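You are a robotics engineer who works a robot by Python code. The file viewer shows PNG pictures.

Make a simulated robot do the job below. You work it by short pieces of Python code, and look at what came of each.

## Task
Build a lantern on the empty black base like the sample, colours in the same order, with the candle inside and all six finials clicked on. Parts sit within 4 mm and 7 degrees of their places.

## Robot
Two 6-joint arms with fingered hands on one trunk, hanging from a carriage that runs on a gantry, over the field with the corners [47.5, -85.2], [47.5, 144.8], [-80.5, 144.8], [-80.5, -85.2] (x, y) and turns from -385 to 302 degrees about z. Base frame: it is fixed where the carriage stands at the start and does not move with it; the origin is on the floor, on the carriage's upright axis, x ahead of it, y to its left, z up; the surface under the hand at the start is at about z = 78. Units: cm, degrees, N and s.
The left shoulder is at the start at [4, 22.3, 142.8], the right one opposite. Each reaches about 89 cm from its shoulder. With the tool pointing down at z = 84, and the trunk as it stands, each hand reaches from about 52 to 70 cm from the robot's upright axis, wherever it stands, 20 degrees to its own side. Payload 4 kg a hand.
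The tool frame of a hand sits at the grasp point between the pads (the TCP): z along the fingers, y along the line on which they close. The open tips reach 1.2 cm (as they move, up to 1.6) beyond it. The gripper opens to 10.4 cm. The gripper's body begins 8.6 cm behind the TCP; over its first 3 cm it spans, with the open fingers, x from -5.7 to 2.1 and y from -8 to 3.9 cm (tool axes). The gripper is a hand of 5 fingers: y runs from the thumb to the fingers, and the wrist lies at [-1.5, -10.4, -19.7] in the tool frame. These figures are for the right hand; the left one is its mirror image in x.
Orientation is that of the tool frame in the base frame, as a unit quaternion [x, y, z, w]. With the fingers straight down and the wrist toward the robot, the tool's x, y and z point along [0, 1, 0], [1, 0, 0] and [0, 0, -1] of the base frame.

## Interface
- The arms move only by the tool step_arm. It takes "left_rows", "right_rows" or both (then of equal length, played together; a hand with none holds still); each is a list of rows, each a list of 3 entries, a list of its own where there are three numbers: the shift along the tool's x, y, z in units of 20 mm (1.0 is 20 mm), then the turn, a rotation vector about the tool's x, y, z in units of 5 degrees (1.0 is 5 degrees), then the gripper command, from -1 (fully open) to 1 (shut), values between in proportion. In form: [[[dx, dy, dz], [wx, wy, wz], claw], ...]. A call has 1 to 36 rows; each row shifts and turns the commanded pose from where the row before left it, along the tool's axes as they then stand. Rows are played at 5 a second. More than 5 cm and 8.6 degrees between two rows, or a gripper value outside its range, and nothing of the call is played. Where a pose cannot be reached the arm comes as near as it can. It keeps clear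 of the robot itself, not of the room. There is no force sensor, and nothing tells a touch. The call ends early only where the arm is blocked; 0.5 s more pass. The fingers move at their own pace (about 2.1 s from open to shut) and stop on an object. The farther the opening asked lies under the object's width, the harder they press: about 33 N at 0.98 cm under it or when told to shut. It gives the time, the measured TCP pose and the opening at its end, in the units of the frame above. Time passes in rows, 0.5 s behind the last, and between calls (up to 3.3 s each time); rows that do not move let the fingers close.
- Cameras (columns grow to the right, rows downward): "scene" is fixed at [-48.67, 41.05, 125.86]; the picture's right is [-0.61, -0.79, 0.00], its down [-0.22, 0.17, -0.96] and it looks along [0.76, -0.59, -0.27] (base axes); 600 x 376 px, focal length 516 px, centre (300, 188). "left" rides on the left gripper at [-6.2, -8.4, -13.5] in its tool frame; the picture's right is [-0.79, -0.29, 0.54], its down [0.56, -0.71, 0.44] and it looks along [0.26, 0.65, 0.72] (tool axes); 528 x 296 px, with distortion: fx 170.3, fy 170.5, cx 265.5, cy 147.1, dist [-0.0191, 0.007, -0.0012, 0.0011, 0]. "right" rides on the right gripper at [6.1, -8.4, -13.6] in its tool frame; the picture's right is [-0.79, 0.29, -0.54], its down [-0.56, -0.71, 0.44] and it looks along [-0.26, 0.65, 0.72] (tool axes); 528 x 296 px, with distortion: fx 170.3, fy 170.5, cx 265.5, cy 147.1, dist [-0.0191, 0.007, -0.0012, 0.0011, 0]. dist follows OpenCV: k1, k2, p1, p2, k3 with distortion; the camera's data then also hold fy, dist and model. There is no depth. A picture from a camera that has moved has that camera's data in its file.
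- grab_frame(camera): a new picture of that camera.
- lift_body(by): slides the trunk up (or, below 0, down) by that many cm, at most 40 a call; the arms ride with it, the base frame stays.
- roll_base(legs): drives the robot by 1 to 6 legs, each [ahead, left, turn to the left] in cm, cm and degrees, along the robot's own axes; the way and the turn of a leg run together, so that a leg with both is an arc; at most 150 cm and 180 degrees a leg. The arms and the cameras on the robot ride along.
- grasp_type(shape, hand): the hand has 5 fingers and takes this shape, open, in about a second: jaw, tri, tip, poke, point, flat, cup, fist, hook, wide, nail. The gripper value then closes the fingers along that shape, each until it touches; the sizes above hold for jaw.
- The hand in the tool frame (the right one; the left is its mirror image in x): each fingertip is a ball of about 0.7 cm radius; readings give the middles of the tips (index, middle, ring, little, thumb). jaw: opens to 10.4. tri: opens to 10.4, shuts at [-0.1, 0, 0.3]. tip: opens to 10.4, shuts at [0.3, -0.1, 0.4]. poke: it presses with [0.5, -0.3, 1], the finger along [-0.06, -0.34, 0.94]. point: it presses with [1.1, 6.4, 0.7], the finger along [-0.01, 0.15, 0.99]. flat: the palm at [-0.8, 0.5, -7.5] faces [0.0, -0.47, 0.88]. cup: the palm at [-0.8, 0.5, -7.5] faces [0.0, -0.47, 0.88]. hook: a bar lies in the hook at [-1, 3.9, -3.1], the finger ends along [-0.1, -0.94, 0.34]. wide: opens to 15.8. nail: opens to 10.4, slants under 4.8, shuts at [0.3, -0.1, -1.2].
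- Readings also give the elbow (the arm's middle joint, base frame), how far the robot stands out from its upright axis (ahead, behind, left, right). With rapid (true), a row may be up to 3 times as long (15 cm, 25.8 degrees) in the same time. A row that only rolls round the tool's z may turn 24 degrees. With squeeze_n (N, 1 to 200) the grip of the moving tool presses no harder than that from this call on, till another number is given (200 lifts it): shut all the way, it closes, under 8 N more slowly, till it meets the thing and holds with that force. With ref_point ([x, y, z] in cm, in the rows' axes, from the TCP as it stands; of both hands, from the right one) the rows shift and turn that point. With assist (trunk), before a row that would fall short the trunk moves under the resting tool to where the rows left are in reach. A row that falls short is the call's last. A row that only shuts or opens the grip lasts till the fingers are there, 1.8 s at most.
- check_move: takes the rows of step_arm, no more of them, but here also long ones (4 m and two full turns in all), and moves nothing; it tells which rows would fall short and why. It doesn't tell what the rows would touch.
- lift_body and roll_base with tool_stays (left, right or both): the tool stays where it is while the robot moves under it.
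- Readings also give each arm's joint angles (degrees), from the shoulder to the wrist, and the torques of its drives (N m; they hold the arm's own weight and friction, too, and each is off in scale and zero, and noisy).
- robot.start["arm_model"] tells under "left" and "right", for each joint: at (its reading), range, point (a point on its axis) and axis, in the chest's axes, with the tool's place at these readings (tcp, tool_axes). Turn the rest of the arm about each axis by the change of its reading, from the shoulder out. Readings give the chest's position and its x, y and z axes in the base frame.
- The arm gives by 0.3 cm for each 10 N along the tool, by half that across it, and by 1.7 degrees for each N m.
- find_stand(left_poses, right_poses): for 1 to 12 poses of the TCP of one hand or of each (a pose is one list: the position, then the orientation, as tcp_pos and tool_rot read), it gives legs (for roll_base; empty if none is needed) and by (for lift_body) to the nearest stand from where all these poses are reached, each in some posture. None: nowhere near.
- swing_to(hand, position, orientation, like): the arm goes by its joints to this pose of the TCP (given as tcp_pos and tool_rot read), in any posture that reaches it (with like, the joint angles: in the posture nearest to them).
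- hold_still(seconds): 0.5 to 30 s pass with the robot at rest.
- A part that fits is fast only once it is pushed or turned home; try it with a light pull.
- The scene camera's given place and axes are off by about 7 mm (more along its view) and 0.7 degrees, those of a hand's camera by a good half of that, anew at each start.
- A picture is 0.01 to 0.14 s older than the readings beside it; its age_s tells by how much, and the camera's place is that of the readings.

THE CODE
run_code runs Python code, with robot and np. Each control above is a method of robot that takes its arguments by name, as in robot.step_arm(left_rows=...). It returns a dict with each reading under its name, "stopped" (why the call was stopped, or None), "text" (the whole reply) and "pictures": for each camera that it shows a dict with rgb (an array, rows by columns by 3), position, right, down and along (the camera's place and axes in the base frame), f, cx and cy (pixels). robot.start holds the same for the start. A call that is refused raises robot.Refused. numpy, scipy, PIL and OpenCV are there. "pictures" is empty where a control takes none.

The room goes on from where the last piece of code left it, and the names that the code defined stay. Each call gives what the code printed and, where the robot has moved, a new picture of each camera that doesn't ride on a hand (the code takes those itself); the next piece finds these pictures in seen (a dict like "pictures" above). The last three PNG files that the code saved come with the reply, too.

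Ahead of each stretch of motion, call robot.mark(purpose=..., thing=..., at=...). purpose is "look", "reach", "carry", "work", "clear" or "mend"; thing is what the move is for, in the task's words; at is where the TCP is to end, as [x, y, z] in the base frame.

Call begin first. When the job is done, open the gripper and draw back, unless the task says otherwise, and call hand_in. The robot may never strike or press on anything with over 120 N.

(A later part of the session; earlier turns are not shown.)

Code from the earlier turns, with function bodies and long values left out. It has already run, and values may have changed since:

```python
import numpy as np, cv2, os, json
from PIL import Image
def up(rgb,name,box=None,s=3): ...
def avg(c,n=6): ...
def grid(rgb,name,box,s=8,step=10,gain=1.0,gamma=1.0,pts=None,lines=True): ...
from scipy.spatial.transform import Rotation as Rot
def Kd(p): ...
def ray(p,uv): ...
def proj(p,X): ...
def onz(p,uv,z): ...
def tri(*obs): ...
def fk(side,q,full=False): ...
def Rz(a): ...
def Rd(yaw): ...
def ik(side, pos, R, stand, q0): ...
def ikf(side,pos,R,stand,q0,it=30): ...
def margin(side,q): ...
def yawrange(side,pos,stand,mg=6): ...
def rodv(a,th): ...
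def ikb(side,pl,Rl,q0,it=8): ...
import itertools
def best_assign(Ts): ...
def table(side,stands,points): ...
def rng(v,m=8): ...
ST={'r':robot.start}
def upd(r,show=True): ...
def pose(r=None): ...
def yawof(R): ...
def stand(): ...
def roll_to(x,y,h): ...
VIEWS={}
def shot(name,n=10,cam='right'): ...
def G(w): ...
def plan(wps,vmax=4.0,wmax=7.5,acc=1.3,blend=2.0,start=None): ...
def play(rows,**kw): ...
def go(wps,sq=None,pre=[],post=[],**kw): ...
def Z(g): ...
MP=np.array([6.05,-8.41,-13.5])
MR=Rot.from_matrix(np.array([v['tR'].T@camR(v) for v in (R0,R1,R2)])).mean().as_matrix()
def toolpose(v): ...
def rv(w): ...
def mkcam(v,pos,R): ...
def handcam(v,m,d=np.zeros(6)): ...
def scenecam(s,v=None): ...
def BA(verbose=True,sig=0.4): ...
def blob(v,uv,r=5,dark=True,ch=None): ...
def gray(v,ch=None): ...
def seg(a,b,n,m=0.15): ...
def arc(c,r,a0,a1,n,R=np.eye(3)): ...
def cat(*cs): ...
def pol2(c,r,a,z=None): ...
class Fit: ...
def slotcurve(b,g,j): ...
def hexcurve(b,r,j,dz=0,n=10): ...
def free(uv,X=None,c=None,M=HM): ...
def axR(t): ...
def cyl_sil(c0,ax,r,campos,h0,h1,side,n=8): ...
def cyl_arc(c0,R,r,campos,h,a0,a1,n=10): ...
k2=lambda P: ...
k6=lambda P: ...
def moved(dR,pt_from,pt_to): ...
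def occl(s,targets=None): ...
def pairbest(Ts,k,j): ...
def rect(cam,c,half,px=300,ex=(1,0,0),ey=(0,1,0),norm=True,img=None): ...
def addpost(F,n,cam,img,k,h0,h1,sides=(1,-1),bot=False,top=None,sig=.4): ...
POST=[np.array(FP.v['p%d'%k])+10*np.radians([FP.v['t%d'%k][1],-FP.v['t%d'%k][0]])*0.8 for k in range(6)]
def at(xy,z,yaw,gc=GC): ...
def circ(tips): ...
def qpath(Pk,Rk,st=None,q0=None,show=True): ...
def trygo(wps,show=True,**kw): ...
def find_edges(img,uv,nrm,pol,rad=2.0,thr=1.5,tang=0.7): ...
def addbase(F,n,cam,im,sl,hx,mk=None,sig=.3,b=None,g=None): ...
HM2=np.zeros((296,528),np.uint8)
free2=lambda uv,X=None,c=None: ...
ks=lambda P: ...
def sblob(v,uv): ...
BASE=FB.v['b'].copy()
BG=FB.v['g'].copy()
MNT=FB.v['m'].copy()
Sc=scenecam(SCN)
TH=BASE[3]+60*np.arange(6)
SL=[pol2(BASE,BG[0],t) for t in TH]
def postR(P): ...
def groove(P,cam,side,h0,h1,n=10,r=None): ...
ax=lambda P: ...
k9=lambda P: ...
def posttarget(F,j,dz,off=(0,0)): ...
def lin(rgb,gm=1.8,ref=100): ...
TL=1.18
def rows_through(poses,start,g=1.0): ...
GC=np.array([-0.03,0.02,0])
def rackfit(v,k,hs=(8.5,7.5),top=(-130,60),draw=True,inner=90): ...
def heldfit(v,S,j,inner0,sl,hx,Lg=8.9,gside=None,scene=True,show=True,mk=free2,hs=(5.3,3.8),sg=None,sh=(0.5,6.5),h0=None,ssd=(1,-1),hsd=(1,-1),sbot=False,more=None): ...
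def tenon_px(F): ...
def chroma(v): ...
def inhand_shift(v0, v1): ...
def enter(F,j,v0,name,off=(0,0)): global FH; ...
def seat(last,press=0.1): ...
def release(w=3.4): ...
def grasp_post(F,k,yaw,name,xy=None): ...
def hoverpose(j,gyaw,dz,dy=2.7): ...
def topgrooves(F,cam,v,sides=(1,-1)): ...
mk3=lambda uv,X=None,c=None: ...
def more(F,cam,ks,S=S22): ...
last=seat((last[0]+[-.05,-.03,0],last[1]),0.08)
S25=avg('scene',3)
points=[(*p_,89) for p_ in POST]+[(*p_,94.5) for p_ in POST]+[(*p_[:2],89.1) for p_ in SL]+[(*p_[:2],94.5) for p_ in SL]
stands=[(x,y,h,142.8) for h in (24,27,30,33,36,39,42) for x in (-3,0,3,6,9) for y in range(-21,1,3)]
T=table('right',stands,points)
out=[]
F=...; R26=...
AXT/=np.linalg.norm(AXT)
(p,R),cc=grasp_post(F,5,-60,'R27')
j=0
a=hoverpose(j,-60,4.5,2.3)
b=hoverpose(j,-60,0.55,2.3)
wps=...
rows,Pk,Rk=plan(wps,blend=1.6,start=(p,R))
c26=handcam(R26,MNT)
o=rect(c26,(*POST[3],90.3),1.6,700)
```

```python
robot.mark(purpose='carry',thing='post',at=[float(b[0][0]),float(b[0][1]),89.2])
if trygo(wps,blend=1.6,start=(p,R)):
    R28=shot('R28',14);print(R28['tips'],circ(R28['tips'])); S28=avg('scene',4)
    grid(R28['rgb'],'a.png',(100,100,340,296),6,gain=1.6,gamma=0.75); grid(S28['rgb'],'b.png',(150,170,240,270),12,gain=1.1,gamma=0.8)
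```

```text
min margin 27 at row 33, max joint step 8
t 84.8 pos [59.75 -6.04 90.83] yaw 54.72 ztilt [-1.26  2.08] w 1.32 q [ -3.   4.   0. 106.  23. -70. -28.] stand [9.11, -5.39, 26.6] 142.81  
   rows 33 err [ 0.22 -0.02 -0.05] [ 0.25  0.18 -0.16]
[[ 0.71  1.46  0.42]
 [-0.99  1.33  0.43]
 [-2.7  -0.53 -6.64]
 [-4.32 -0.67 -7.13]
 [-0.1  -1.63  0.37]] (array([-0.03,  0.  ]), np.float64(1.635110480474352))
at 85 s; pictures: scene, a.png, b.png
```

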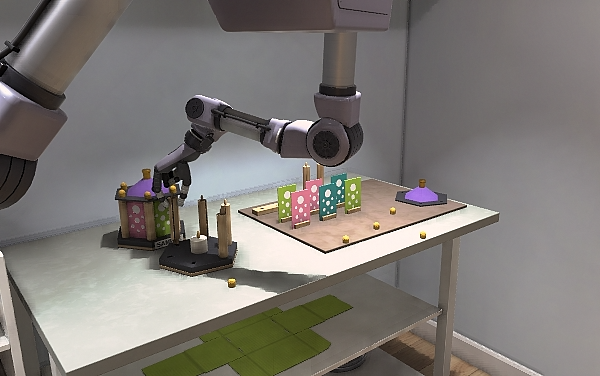

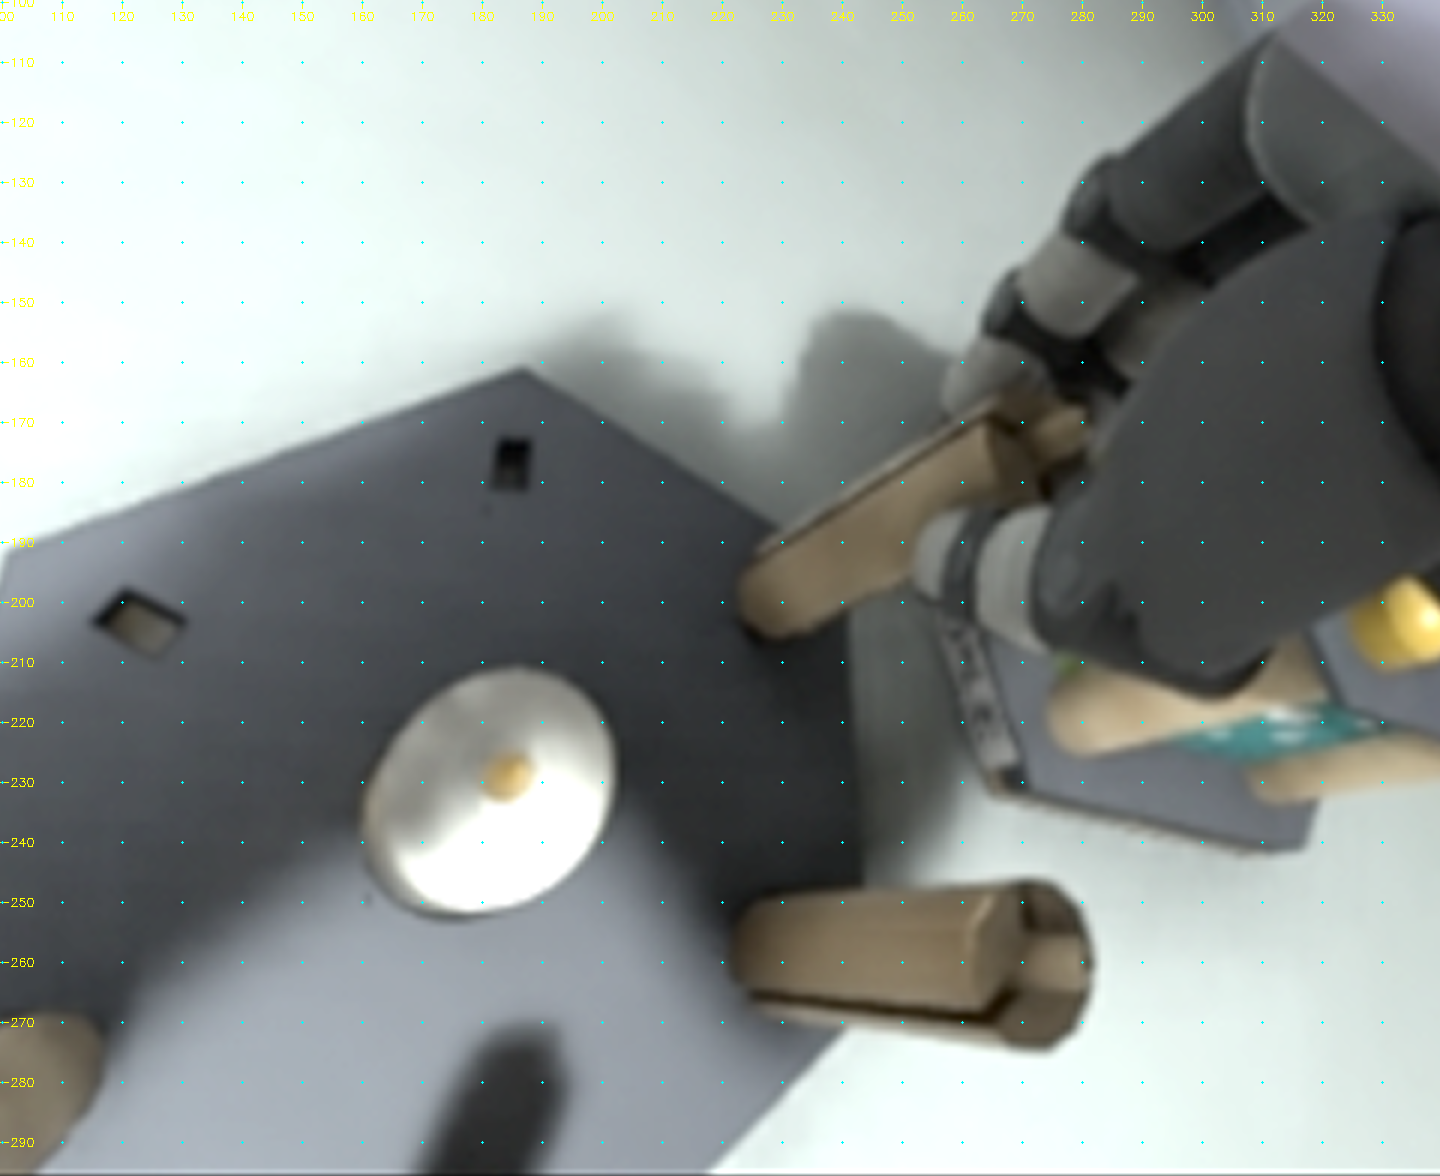

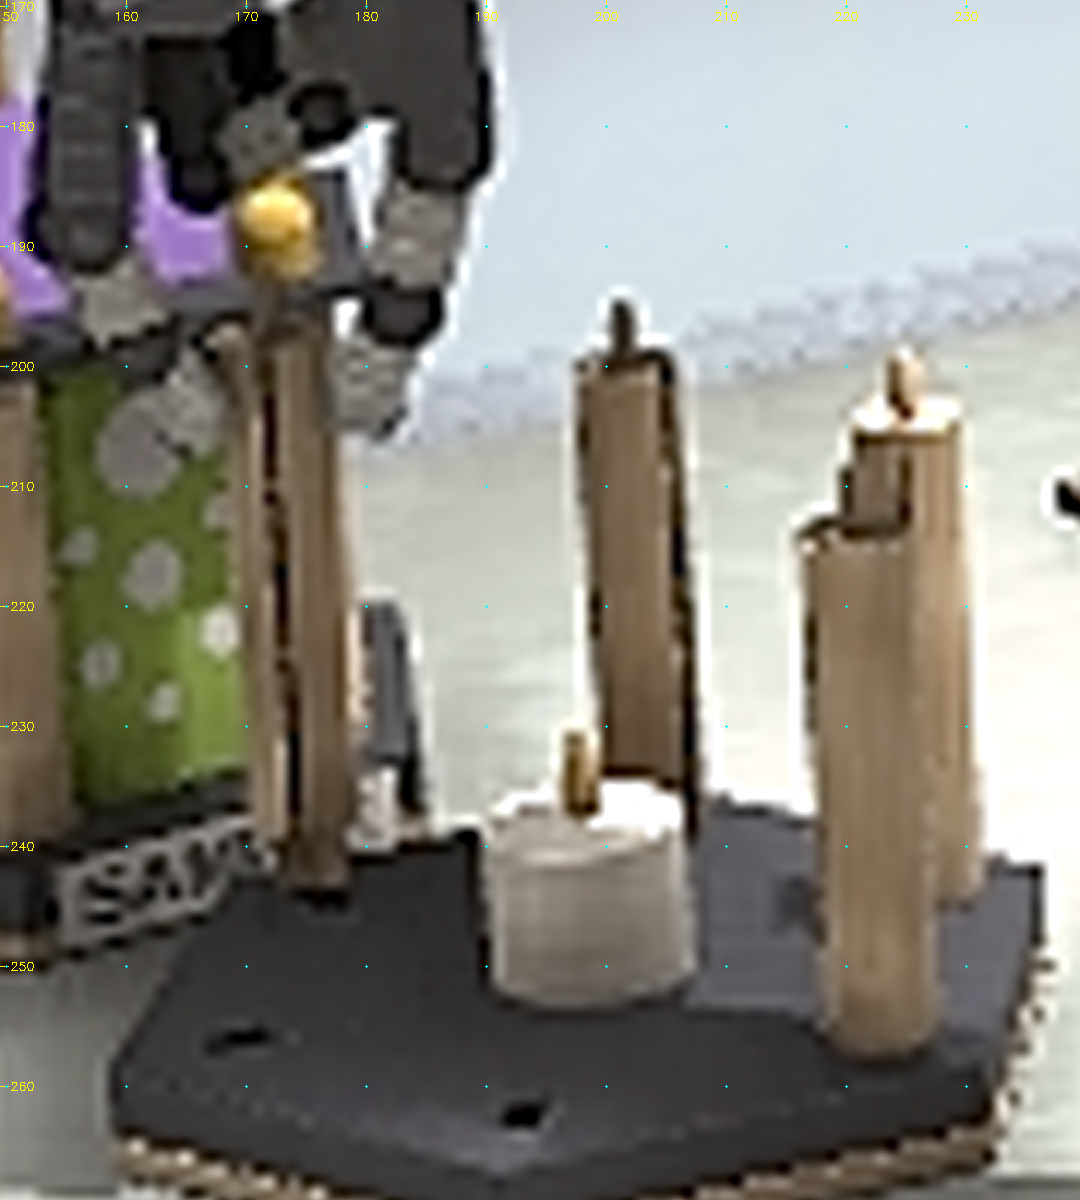

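```python
HM3=HM2.copy();cv2.fillPoly(HM3,[np.array([(215,243),(290,240),(290,280),(215,275)])],1)
def more0(v,S):
    def more(F,cam,ks):
        ax=lambda P:axR(P['t'])[:,2]
        F.edge('Ssil-',ks,lambda P:cyl_sil(P['h'],ax(P),1.06,Sc['position'],1.5,7,-1,14),gray(S,(1,-1,0)),-1,thr=1,sig=.6)
        F.edge('Sten',ks,lambda P:seg(P['h']+postR(P)@[.45,-.31,-TL],P['h']+postR(P)@[-.3,-.31,-TL],3,0),lin(S['rgb'],1.5),thr=1.5,sig=.5)
    return more
F=heldfit(R28,S28,0,202,[1,2],[0,1,4,5],Lg=8.84,gside=-1,sg=-1,sh=(.5,7),hs=(6.0,3.8),mk=mk3,h0=SL[0]+[0,0.15,1.7],ssd=(),more=more0(R28,S28))
F.draw(R28,'a.png',(205,160,295,225),14,1.5,.75,'H');F.draw(S28,'b.png',(158,190,198,250),18,1.3,.8,'S')
print(tenon_px(F));print(gray(S28)[236:248,168:182].round(0).astype(int))
```

```text
d [-0.107 -0.022  0.01  -0.032  0.092  0.004] +- [0.02 0.02 0.02 0.07 0.07 0.07]
  h [59.27  -5.767 82.02 ] +- [0.03 0.02 0.06]
  t [1.363 2.875] +- [0.3  0.52]
  y [208.33] +- [1.25]
  r [0.977] +- [0.01]
  rs [1.045] +- [0.01]
  Hs1 n12 -0.06/0.13; Hs2 n9 -0.20/0.32; Hh0 n8 -0.10/0.08; Hh1 n10 0.03/0.08; Hh4 n3 0.11/0.08; Hh5 n4 -0.01/0.14; Hsil- n8 0.15/0.08; Hsil+ n10 0.29/0.26; Hbot n10 -0.00/0.27; Hgr n10 0.01/0.15; Sgr n16 0.01/0.13; Ssil- n14 -0.04/0.28; Sten n3 -0.10/0.12
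  tipres [0.24 1.29 0.36] in tool [ 0.13 -0.13  8.88] tenon tip - slot [-0.34  0.32  0.53] yaw err 6.0 tilt [1.36 2.87]
[[178.36, 242.99], [176.76, 243.8], [174.36, 242.44], [172.75, 243.25]]
[[ 33  34  57  91  82 103   2  62  44  45  43  39  83 137]
 [ 18   3  27  90  81  97   3  47  44  45  43  35 130 133]
 [ 86 127 120  90  80  93  22  52  38  47  34  50  96 143]
 [ 93  50  12  74  81  72   9  34  29  35  46 118  80  92]
 [ 16  54  26  86  41  10  24  22  32  39  29  94 109 116]
 [ 41  63  34  23 109  20  29  20  33  43  34   4   2   5]
 [ 47  45  53  43  64  23  36  30  32  45  50  13  21  23]
 [ 64  16  19  17  14  35  33  38  34  56  44  20  22  23]
 [ 41  21  27  25  21  24  10   0   3   0   4  18  24  24]
 [ 18  25  27  23  21  24  26  27   5  12   5  26  24  25]
 [ 25  27  27  24  21  26  26  31  31  31  32  37  26  25]
 [ 28  28  27  28  23  27  27  28  27  27  32  26  28  29]]
at 85 s; pictures: a.png, b.png
```

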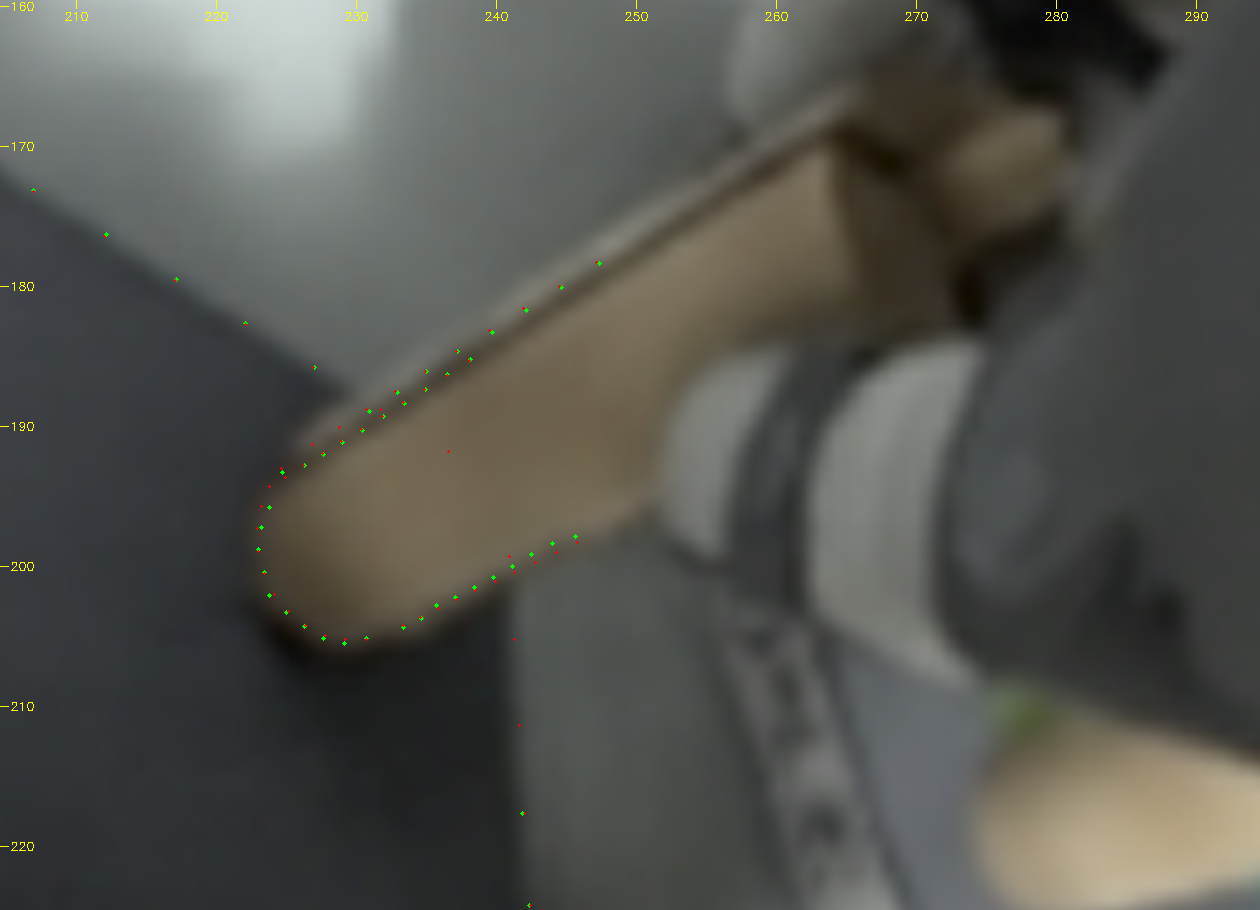

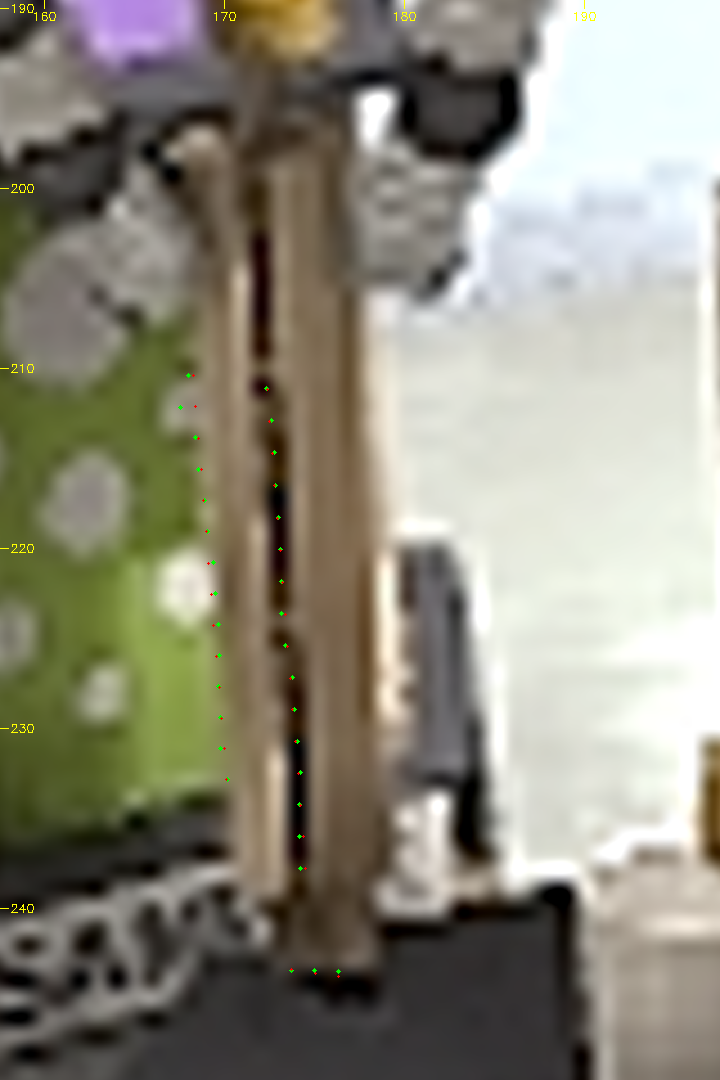

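```python
import inspect
def heldfit(v,S,j,inner0,sl,hx,Lg=8.85,gside=None,scene=True,show=True,mk=free2,hs=(5.3,3.8),sg=None,sh=(0.5,6.5),h0=None,ssd=(1,-1),hsd=(1,-1),sbot=False,more=None,barc=(-70,70),t0=(0,0),sLg=.07):
    v['T0']=toolpose(v);c0=handcam(v,MNT);cc,rr=circ(v['tips'])
    h=c0['tp']+c0['tR']@np.r_[cc*.6,Lg] if h0 is None else h0
    F=Fit({'d':(np.zeros(6),[.06,.06,.06,.1,.1,.1]),'h':(h,2),'t':(t0,4),'y':(inner0,20),'r':(1.06,.004),'rs':(1.045,.008)})
    cam=lambda P:handcam(v,MNT,P['d']);im=gray(v);ks=lambda P:Sc;cp=c0['position'];L=lin(v['rgb'])
    addbase(F,'H',cam,im,sl,hx,mk,b=BASE,g=BG)
    ax=lambda P:axR(P['t'])[:,2]
    if -1 in hsd: F.edge('Hsil-',cam,lambda P:cyl_sil(P['h'],ax(P),P['r'][0],cp,.3,hs[0],-1,10),L,thr=1)
    if 1 in hsd: F.edge('Hsil+',cam,lambda P:cyl_sil(P['h'],ax(P),P['r'][0],cp,.3,hs[1],1,10),L,thr=1)
    F.edge('Hbot',cam,lambda P:cyl_arc(P['h'],axR(P['t']),P['r'][0],cp,0,*barc,12),L,thr=1)
    def tipc(P):
        c=cam(P);o=c['tR'].T@(P['h']-c['tp']);a=c['tR'].T@ax(P);X=o+a*(0.3-o[2])/a[2]
        return np.r_[(X[:2]-cc-[-.04,-.03])/0.08,(o[2]-Lg)/sLg]
    F.extra(tipc)
    F.run((4,2,1.2) if h0 is None else (2,1.2),show=False)
    if scene:
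        for sd in ssd: F.edge('Ssil%d'%sd,ks,lambda P,sd=sd:cyl_sil(P['h'],ax(P),P['rs'][0],Sc['position'],*sh,sd,14),S['rgb'],thr=4)
        if sbot: F.edge('Sbot',ks,lambda P:cyl_arc(P['h'],axR(P['t']),1.06,Sc['position'],0,-55,55,7),lin(S['rgb'],1.5),thr=4,sig=.5)
    if gside: F.edge('Hgr',cam,lambda P:groove(P,None,gside,.6,4.5),im,'dark',thr=2,rad=2)
    if sg: F.edge('Sgr',ks,lambda P:groove(P,None,sg,*sh,n=16),gray(S),'dark',thr=2,sig=.5,rad=1.5)
    if more: more(F,cam,ks)
    F.run((1.3,1.0,1.0),show=show)
    P=F.v;c=cam(P);F.c=c
    print('  tipres',tipc(P),'in tool',c['tR'].T@(P['h']-c['tp']),'tenon tip - slot',P['h']-ax(P)*TL-SL[j],'yaw err %.1f'%((P['y'][0]-TH[j]-180+180)%360-180),'tilt',P['t'])
    return F
def more0(v,S):
    def more(F,cam,ks):
        ax=lambda P:axR(P['t'])[:,2]
        F.edge('Hsil-',cam,lambda P:cyl_sil(P['h'],ax(P),P['r'][0],v['position'],.2,8,-1,12),lin(gray(v,(1,0,0))),-1,thr=.7,sig=.4)
        F.edge('Ssil-',ks,lambda P:cyl_sil(P['h'],ax(P),1.06,Sc['position'],1.5,7,-1,14),gray(S,(1,-1,0)),-1,thr=1,sig=.6)
        F.edge('Sten',ks,lambda P:seg(P['h']+postR(P)@[.45,-.31,-TL],P['h']+postR(P)@[-.3,-.31,-TL],3,0),lin(S['rgb'],1.5),thr=1.5,sig=.5)
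    return more
F=heldfit(R28,S28,0,204,[1,2],[0,1,4,5],Lg=8.84,gside=-1,sg=-1,sh=(.5,7),hs=(6.0,3.8),mk=mk3,h0=F.v['h'],t0=F.v['t'],ssd=(),hsd=(1,),more=more0(R28,S28),barc=(-35,70))
F.draw(R28,'a.png',(205,160,295,225),14,1.5,.75,'H');print(tenon_px(F))
```

```text
d [-0.116 -0.026  0.018 -0.035  0.076 -0.015] +- [0.02 0.02 0.02 0.09 0.09 0.08]
  h [59.273 -5.676 82.057] +- [0.03 0.02 0.05]
  t [1.504 2.723] +- [0.25 0.46]
  y [214.608] +- [1.17]
  r [1.059] +- [0.]
  rs [1.045] +- [0.01]
  Hs1 n12 -0.06/0.13; Hs2 n9 -0.22/0.31; Hh0 n8 -0.08/0.08; Hh1 n10 0.01/0.08; Hh4 n3 0.09/0.08; Hh5 n4 0.01/0.13; Hsil+ n10 0.26/0.26; Hbot n11 0.01/0.38; Hgr n10 -0.08/0.16; Sgr n16 0.18/0.12; Hsil- n12 -0.06/0.21; Ssil- n14 0.27/0.29; Sten n3 -0.05/0.08
  tipres [1.46 1.92 0.14] in tool [ 0.18 -0.05  8.85] tenon tip - slot [-0.34  0.41  0.57] yaw err 12.3 tilt [1.5  2.72]
[[178.0, 242.84], [176.65, 243.68], [173.7, 242.44], [172.33, 243.28]]
at 85 s; pictures: a.png
```

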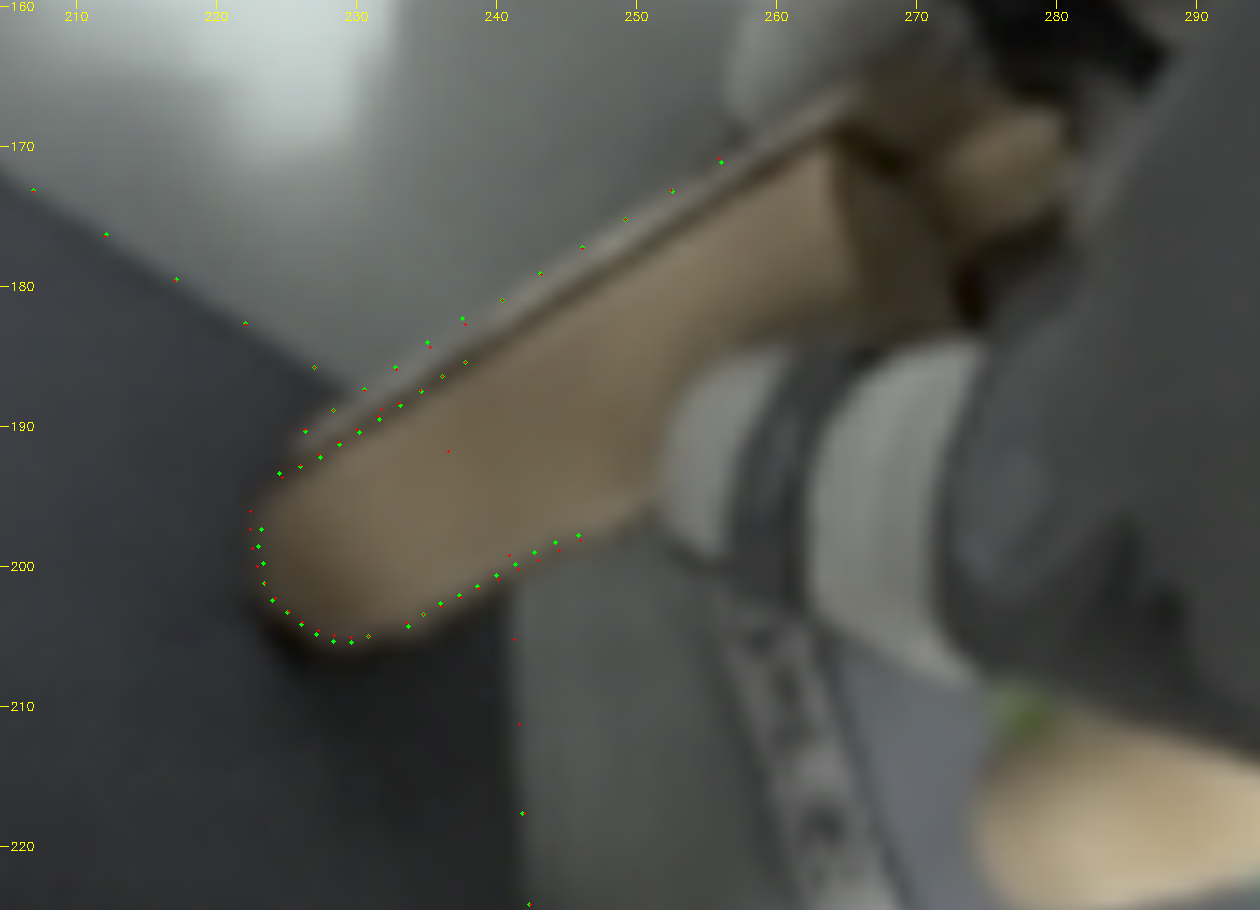

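```python
def toolcam(v): return mkcam(v,MP+MNT[:3],MR@rv(MNT[3:]))
ims=[]
for v in (R27,R28):
    tc=toolcam(v)
    o=rect(tc,(-.03,0,-1.15),1.7,500,ex=(0,1,0),ey=(1,0,0))
    for a in (89.7+59.87+60,89.7+59.87-60): cv2.line(o,(250,250),(int(250+220*np.cos(np.radians(a))),int(250-220*np.sin(np.radians(a)))),(0,255,255),1)
    ims.append(o)
grid(R27['rgb'],'a.png',(215,155,290,212),10,gain=1.5,gamma=.75);grid(R28['rgb'],'b.png',(215,155,290,212),10,gain=1.8,gamma=.75)
A=np.hstack([np.array(Image.open('a.png')),np.array(Image.open('b.png'))]);B=np.hstack(ims);B=np.pad(B,((0,0),(0,A.shape[1]-B.shape[1]),(0,0)))
Image.fromarray(np.vstack([A,B])).save('a.png');os.remove('b.png')
for v in (R27,R28):
    for u in (232,240,248): print(u,gray(v)[174:206,u].round(0).astype(int))
```

```text
Traceback (most recent call last):
  File "code66", line 4, in <module>
    for v in (R27,R28):
              ^^^
NameError: name 'R27' is not defined
at 85 s; pictures: none, as the robot has not moved
```

```python
R27=VIEWS['R27'];ims=[]
for v in (R27,R28):
    tc=toolcam(v)
    o=rect(tc,(-.03,0,-1.15),1.7,500,ex=(0,1,0),ey=(1,0,0))
    for a_ in (89.7+59.87+60,89.7+59.87-60): cv2.line(o,(250,250),(int(250+220*np.cos(np.radians(a_))),int(250-220*np.sin(np.radians(a_)))),(0,255,255),1)
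    ims.append(o)
grid(R27['rgb'],'a.png',(215,155,290,212),10,gain=1.5,gamma=.75);grid(R28['rgb'],'b.png',(215,155,290,212),10,gain=1.8,gamma=.75)
A=np.hstack([np.array(Image.open('a.png')),np.array(Image.open('b.png'))]);B=np.hstack(ims);B=np.pad(B,((0,0),(0,A.shape[1]-B.shape[1]),(0,0)))
Image.fromarray(np.vstack([A,B])).save('a.png');os.remove('b.png')
for v in (R27,R28):
    for u in (232,240,248): print(u,gray(v)[174:206,u].round(0).astype(int))
```

```text
232 [37 36 35 35 33 30 25 20 17 24 37 44 46 45 40 35 43 51 51 51 53 54 53 51 52 59 61 60 64 68 70 70]
240 [39 39 39 38 37 37 42 52 62 49 30 36 43 44 43 44 45 45 46 47 48 49 51 52 54 56 55 52 58 61 61 61]
248 [37 39 46 54 46 32 44 55 55 53 53 52 51 49 47 45 44 45 46 49 52 56 58 56 62 71 73 76 77 82 89 96]
232 [61 59 58 56 55 54 52 51 50 49 47 47 49 52 43 32 39 50 51 50 51 51 50 49 48 47 45 42 41 39 32 19]
240 [51 49 49 49 48 48 48 52 57 47 33 39 46 46 45 44 45 45 45 46 47 47 47 47 48 48 45 29 18 14 14 14]
248 [42 43 55 68 51 37 49 55 54 53 52 51 50 49 47 44 44 44 45 46 48 51 53 47 38 36 36 37 38 39 37 37]
at 85 s; pictures: a.png
```

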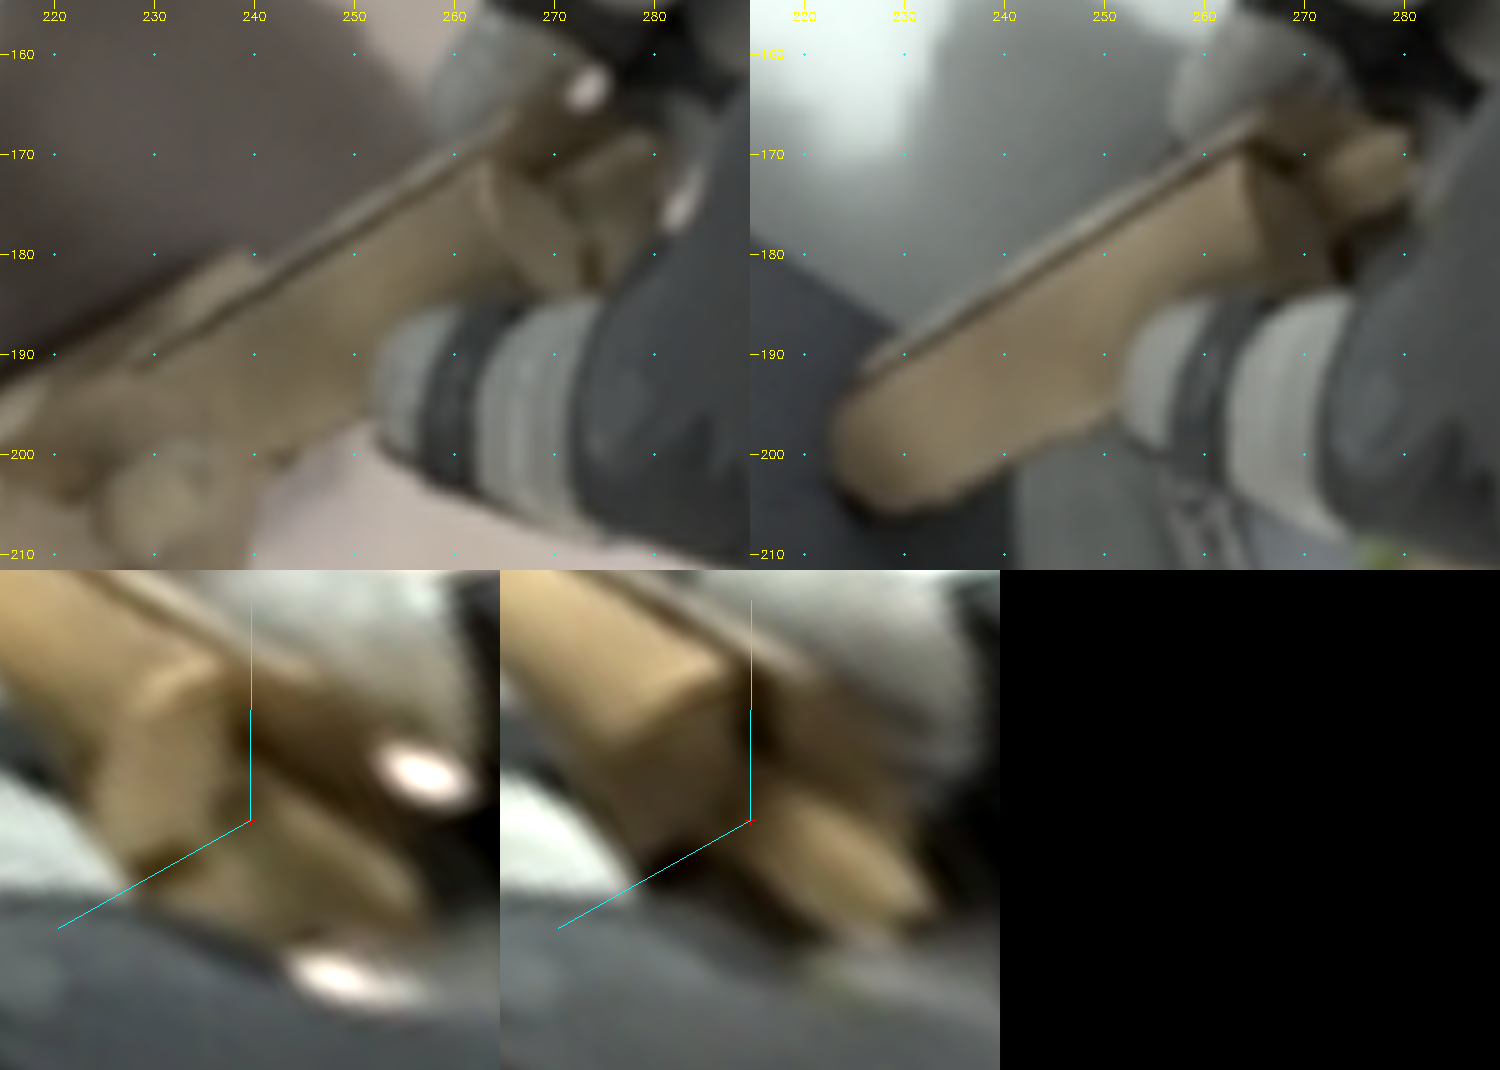

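```python
F.v['h']=np.array([59.30,-5.74,82.03]);F.v['t']=np.array([1.35,2.75]);F.v['y']=np.array([206.3])
b=posttarget(F,0,0.28)
go([(*b,1.0)],vmax=0.5,wmax=1.7,acc=0.3,start=(F.c['tp'],F.c['tR']))
R29=shot('R29',16);print(R29['tips'],circ(R29['tips'])); S29=avg('scene',4)
def more0(v,S):
    def more(F,cam,ks):
        ax=lambda P:axR(P['t'])[:,2]
        F.edge('Hsil-',cam,lambda P:cyl_sil(P['h'],ax(P),P['r'][0]+.04,v['position'],.2,8,-1,12),lin(gray(v,(1,0,0))),-1,thr=.7,sig=.5)
        F.edge('Ssil-',ks,lambda P:cyl_sil(P['h'],ax(P),1.06,Sc['position'],1.8,7,-1,14),gray(S,(1,-1,0)),-1,thr=1,sig=.5)
        F.edge('Sten',ks,lambda P:seg(P['h']+postR(P)@[.45,-.31,-TL],P['h']+postR(P)@[-.3,-.31,-TL],3,0),lin(S['rgb'],1.5),thr=1.5,sig=.5)
    return more
F=heldfit(R29,S29,0,202,[1,2],[0,1,4,5],Lg=8.84,gside=None,sg=-1,sh=(.8,7),hs=(6.0,3.8),mk=mk3,h0=SL[0]+[0,0,1.46],ssd=(),hsd=(1,),more=more0(R29,S29),barc=(-35,70))
print('pose err',F.c['tp']-b[0],np.degrees(Rot.from_matrix(F.c['tR']@b[1].T).as_rotvec()))
F.draw(R29,'a.png',(205,160,295,225),14,1.5,.75,'H');F.draw(S29,'b.png',(158,190,198,250),18,1.3,.8,'S')
print(tenon_px(F));print(gray(S29)[236:248,168:183].round(0).astype(int))
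```

```text
t 86.2 pos [59.47 -6.05 90.74] yaw 50.95 ztilt [1.56 0.3 ] w 1.32 q [ -5.   0.   0. 107.  15. -67. -26.] stand [9.11, -5.39, 26.6] 142.81  
   rows 5 err [-0.    0.09  0.1 ] [-0.2  -0.07  0.21]
[[ 0.71  1.46  0.42]
 [-0.99  1.33  0.43]
 [-2.7  -0.53 -6.64]
 [-4.32 -0.67 -7.13]
 [-0.06 -1.53  0.29]] (array([-0.04,  0.06]), np.float64(1.5885831685907839))
  d [-0.051  0.004  0.013  0.027  0.003 -0.077] +- [0.02 0.02 0.03 0.09 0.09 0.07]
  h [59.432 -5.985 81.907] +- [0.03 0.02 0.05]
  t [ 0.263 -0.236] +- [0.25 0.48]
  y [207.195] +- [2.]
  r [1.057] +- [0.]
  rs [1.045] +- [0.01]
  Hs1 n12 -0.02/0.14; Hs2 n11 -0.19/0.24; Hh0 n8 -0.02/0.09; Hh1 n10 -0.07/0.08; Hh4 n2 -0.11/0.04; Hh5 n4 0.18/0.16; Hsil+ n10 0.21/0.16; Hbot n12 0.05/0.28; Sgr n16 -0.00/0.10; Hsil- n12 0.10/0.11; Ssil- n14 0.23/0.14; Sten n3 0.10/0.10
  tipres [ 1.06 -0.14  0.09] in tool [ 0.16 -0.11  8.85] tenon tip - slot [-0.12  0.08  0.42] yaw err 4.9 tilt [ 0.26 -0.24]
pose err [-0.09  0.1   0.11] [-0.21 -0.1   0.1 ]
[[178.91, 242.97], [177.28, 243.87], [174.96, 242.21], [173.33, 243.11]]
[[ 48  58  54  47  59  60  80   1  68  56  56  52  44 197 199]
 [ 28   6  54 106  51  57  68   1  65  59  50  54  44 194 196]
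 [112 160 180 120  40  53  59  44  57  56  50  51  35 166 183]
 [ 96  66  18  95  80  44  58  29  57  56  34  82  94 130 198]
 [ 15  73  37 139  67  67  12  26  23  30  26  73 132 145 130]
 [ 43  85  46  35 162 208  14  22  22  36  33  31   1   3   7]
 [ 48  53  87  67 102   4  25  31  33  32  35  31  14  21  21]
 [ 68  10  15  10   8  12  38  39  37  37  39  38  17  22  24]
 [ 44  20  24  26  21  22  10   0   4  27  11  15  19  24  23]
 [ 16  24  25  27  20  22  23  27   3   9   5  26  19  25  24]
 [ 25  26  27  27  21  24  28  29  31  32  30  44  20  26  26]
 [ 27  27  27  27  24  23  25  28  29  29  29  26  30  30  27]]
at 86 s; pictures: scene, a.png, b.png
```

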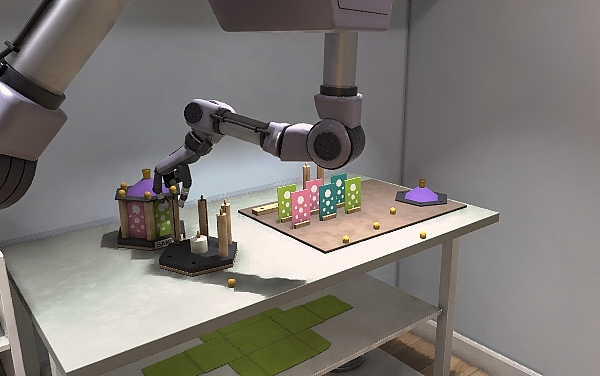

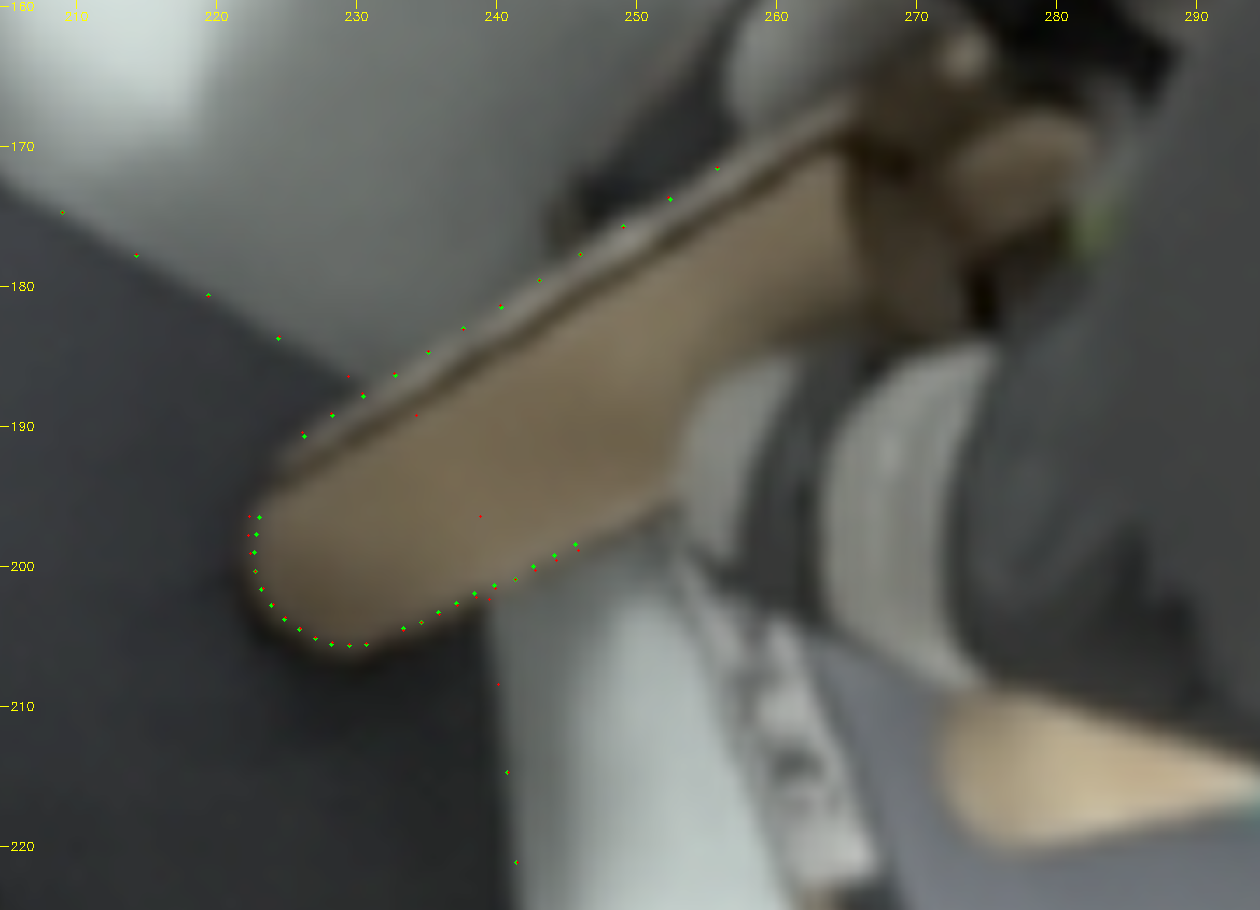

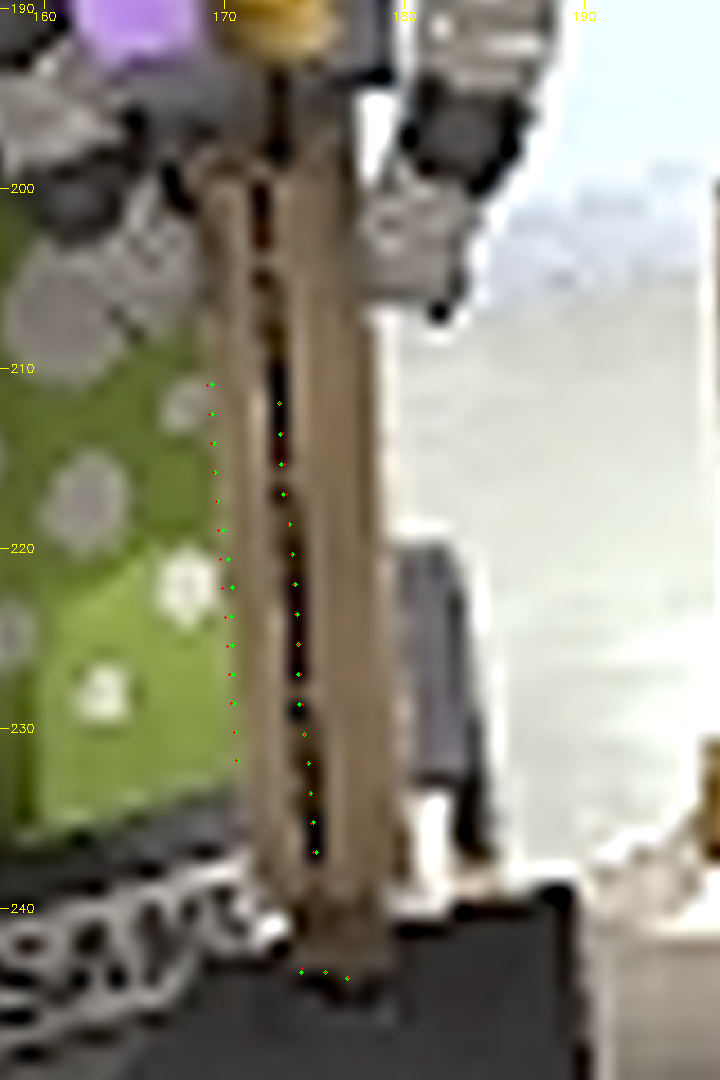

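```python
F.v['h']=F.v['h']+[-.005,-.035,0];F.v['y']=np.array([203.7])
t0=np.array(ST['r']['right_joint torques'])
last,s,dz=enter(F,0,R29,'R30')
dt=np.array(ST['r']['right_joint torques'])-t0
if s>-0.35 and dz<0.2 and dt[5]>-0.3: last=seat(last,.08)
S31=avg('scene',3)
grid(S31['rgb'],'b.png',(158,188,208,252),16,gain=1.3,gamma=.8,pts=proj(Sc,np.r_[[SL[0]+[0,0,11.35]],cyl_arc(SL[0],np.eye(3),1.06,Sc['position'],0,-90,90,5)[0]]))
```

```text
t 87.6 pos [59.68 -6.08 89.96] yaw 49.40 ztilt [1.64 0.13] w 1.13 q [ -5.  -0.   0. 105.  14. -65. -25.] stand [9.11, -5.39, 26.6] 142.81  
  tips [[0.71, 1.46, 0.42], [-0.99, 1.33, 0.43], [0.02, -1.49, 0.41]] foot shift px -0.01 pose err [0.07 0.02 0.03] torques [6.88, -0.06, 0.51, 9.08, -0.48, 1.12, 0.02] [5.92, 0.19, 0.56, 9.62, -0.52, 1.15, 0.07]
t 88.7 pos [59.65 -6.09 89.25] yaw 49.40 ztilt [1.64 0.13] w 1.16 q [ -5.  -0.   0. 104.  14. -64. -25.] stand [9.11, -5.38, 26.6] 142.81  
  torques [6.02, 0.02, 0.47, 9.3, -0.56, 1.28, 0.05] tips [[0.71, 1.46, 0.42], [-0.99, 1.33, 0.43], [0.02, -1.49, 0.41]]
at 89 s; pictures: scene, b.png
```

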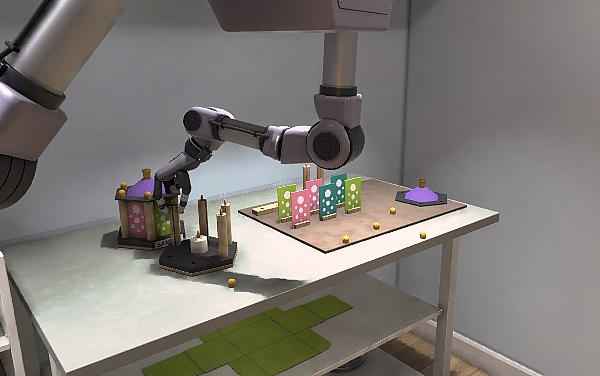

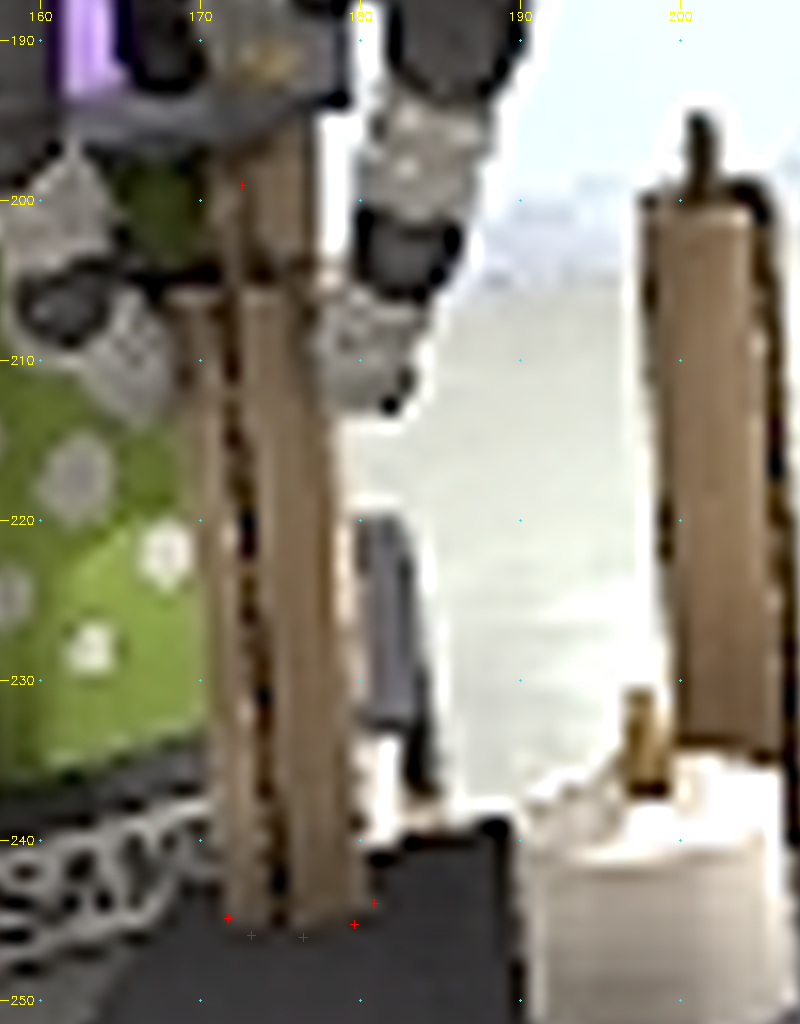

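```python
p,R=last
robot.mark(purpose='clear',thing='post',at=[59.6,-6.1,95.5])
play(rows_through([(p+[0,0,-.12],R)],(p,R))+[Z(G(3.0))]);p=p+[0,0,-.12]
robot.mark(purpose='reach',thing='post',at=[69.5,-59.3,89.2])
a=at(POST[4],94.5,-75,GC);b=at(POST[4],93.0,-75,GC)
if trygo([(p+[0,0,6.3],R,G(3.0),2.0),((64,-25,96),Rd(10),G(3.0)),((68.5,-52,95),Rd(-62),G(2.9)),(*a,G(2.9)),(*b,G(2.9),1.5)],blend=2,start=(p,R)):
    R32=shot('R32',12); up(R32['rgb'],'b.png',None,3); F=rackfit(R32,4)
```

```text
t 90.5 pos [59.75 -6.08 89.07] yaw 49.40 ztilt [1.71 0.34] w 3.13 q [ -5.  -0.   0. 104.  14. -64. -25.] stand [9.11, -5.39, 26.6] 142.81  
 min margin 23 at row 3, max joint step 11
t 95.6 pos [ 69.39 -59.25  92.8 ] yaw -75.30 ztilt [-0.16  0.33] w 3.1 q [ -8.  51.   0.  70.  16. -72.  99.] stand [9.11, -5.39, 26.6] 142.81  
   rows 24 err [-0.04  0.01 -0.2 ] [ 0.33  0.16 -0.3 ]
  p [ 69.457 -59.31 ] +- [0.02 0.03]
  z [90.261] +- [0.04]
  t [0.003 0.083] +- [0.12 0.11]
  r [0.971] +- [0.01]
  s- n9 0.24/0.09; s+ n10 0.08/0.13; top n9 -0.50/0.59; far n4 -0.05/0.26
  vs map [ 0.05 -0.03]
at 96 s; pictures: scene, b.png, a.png
```

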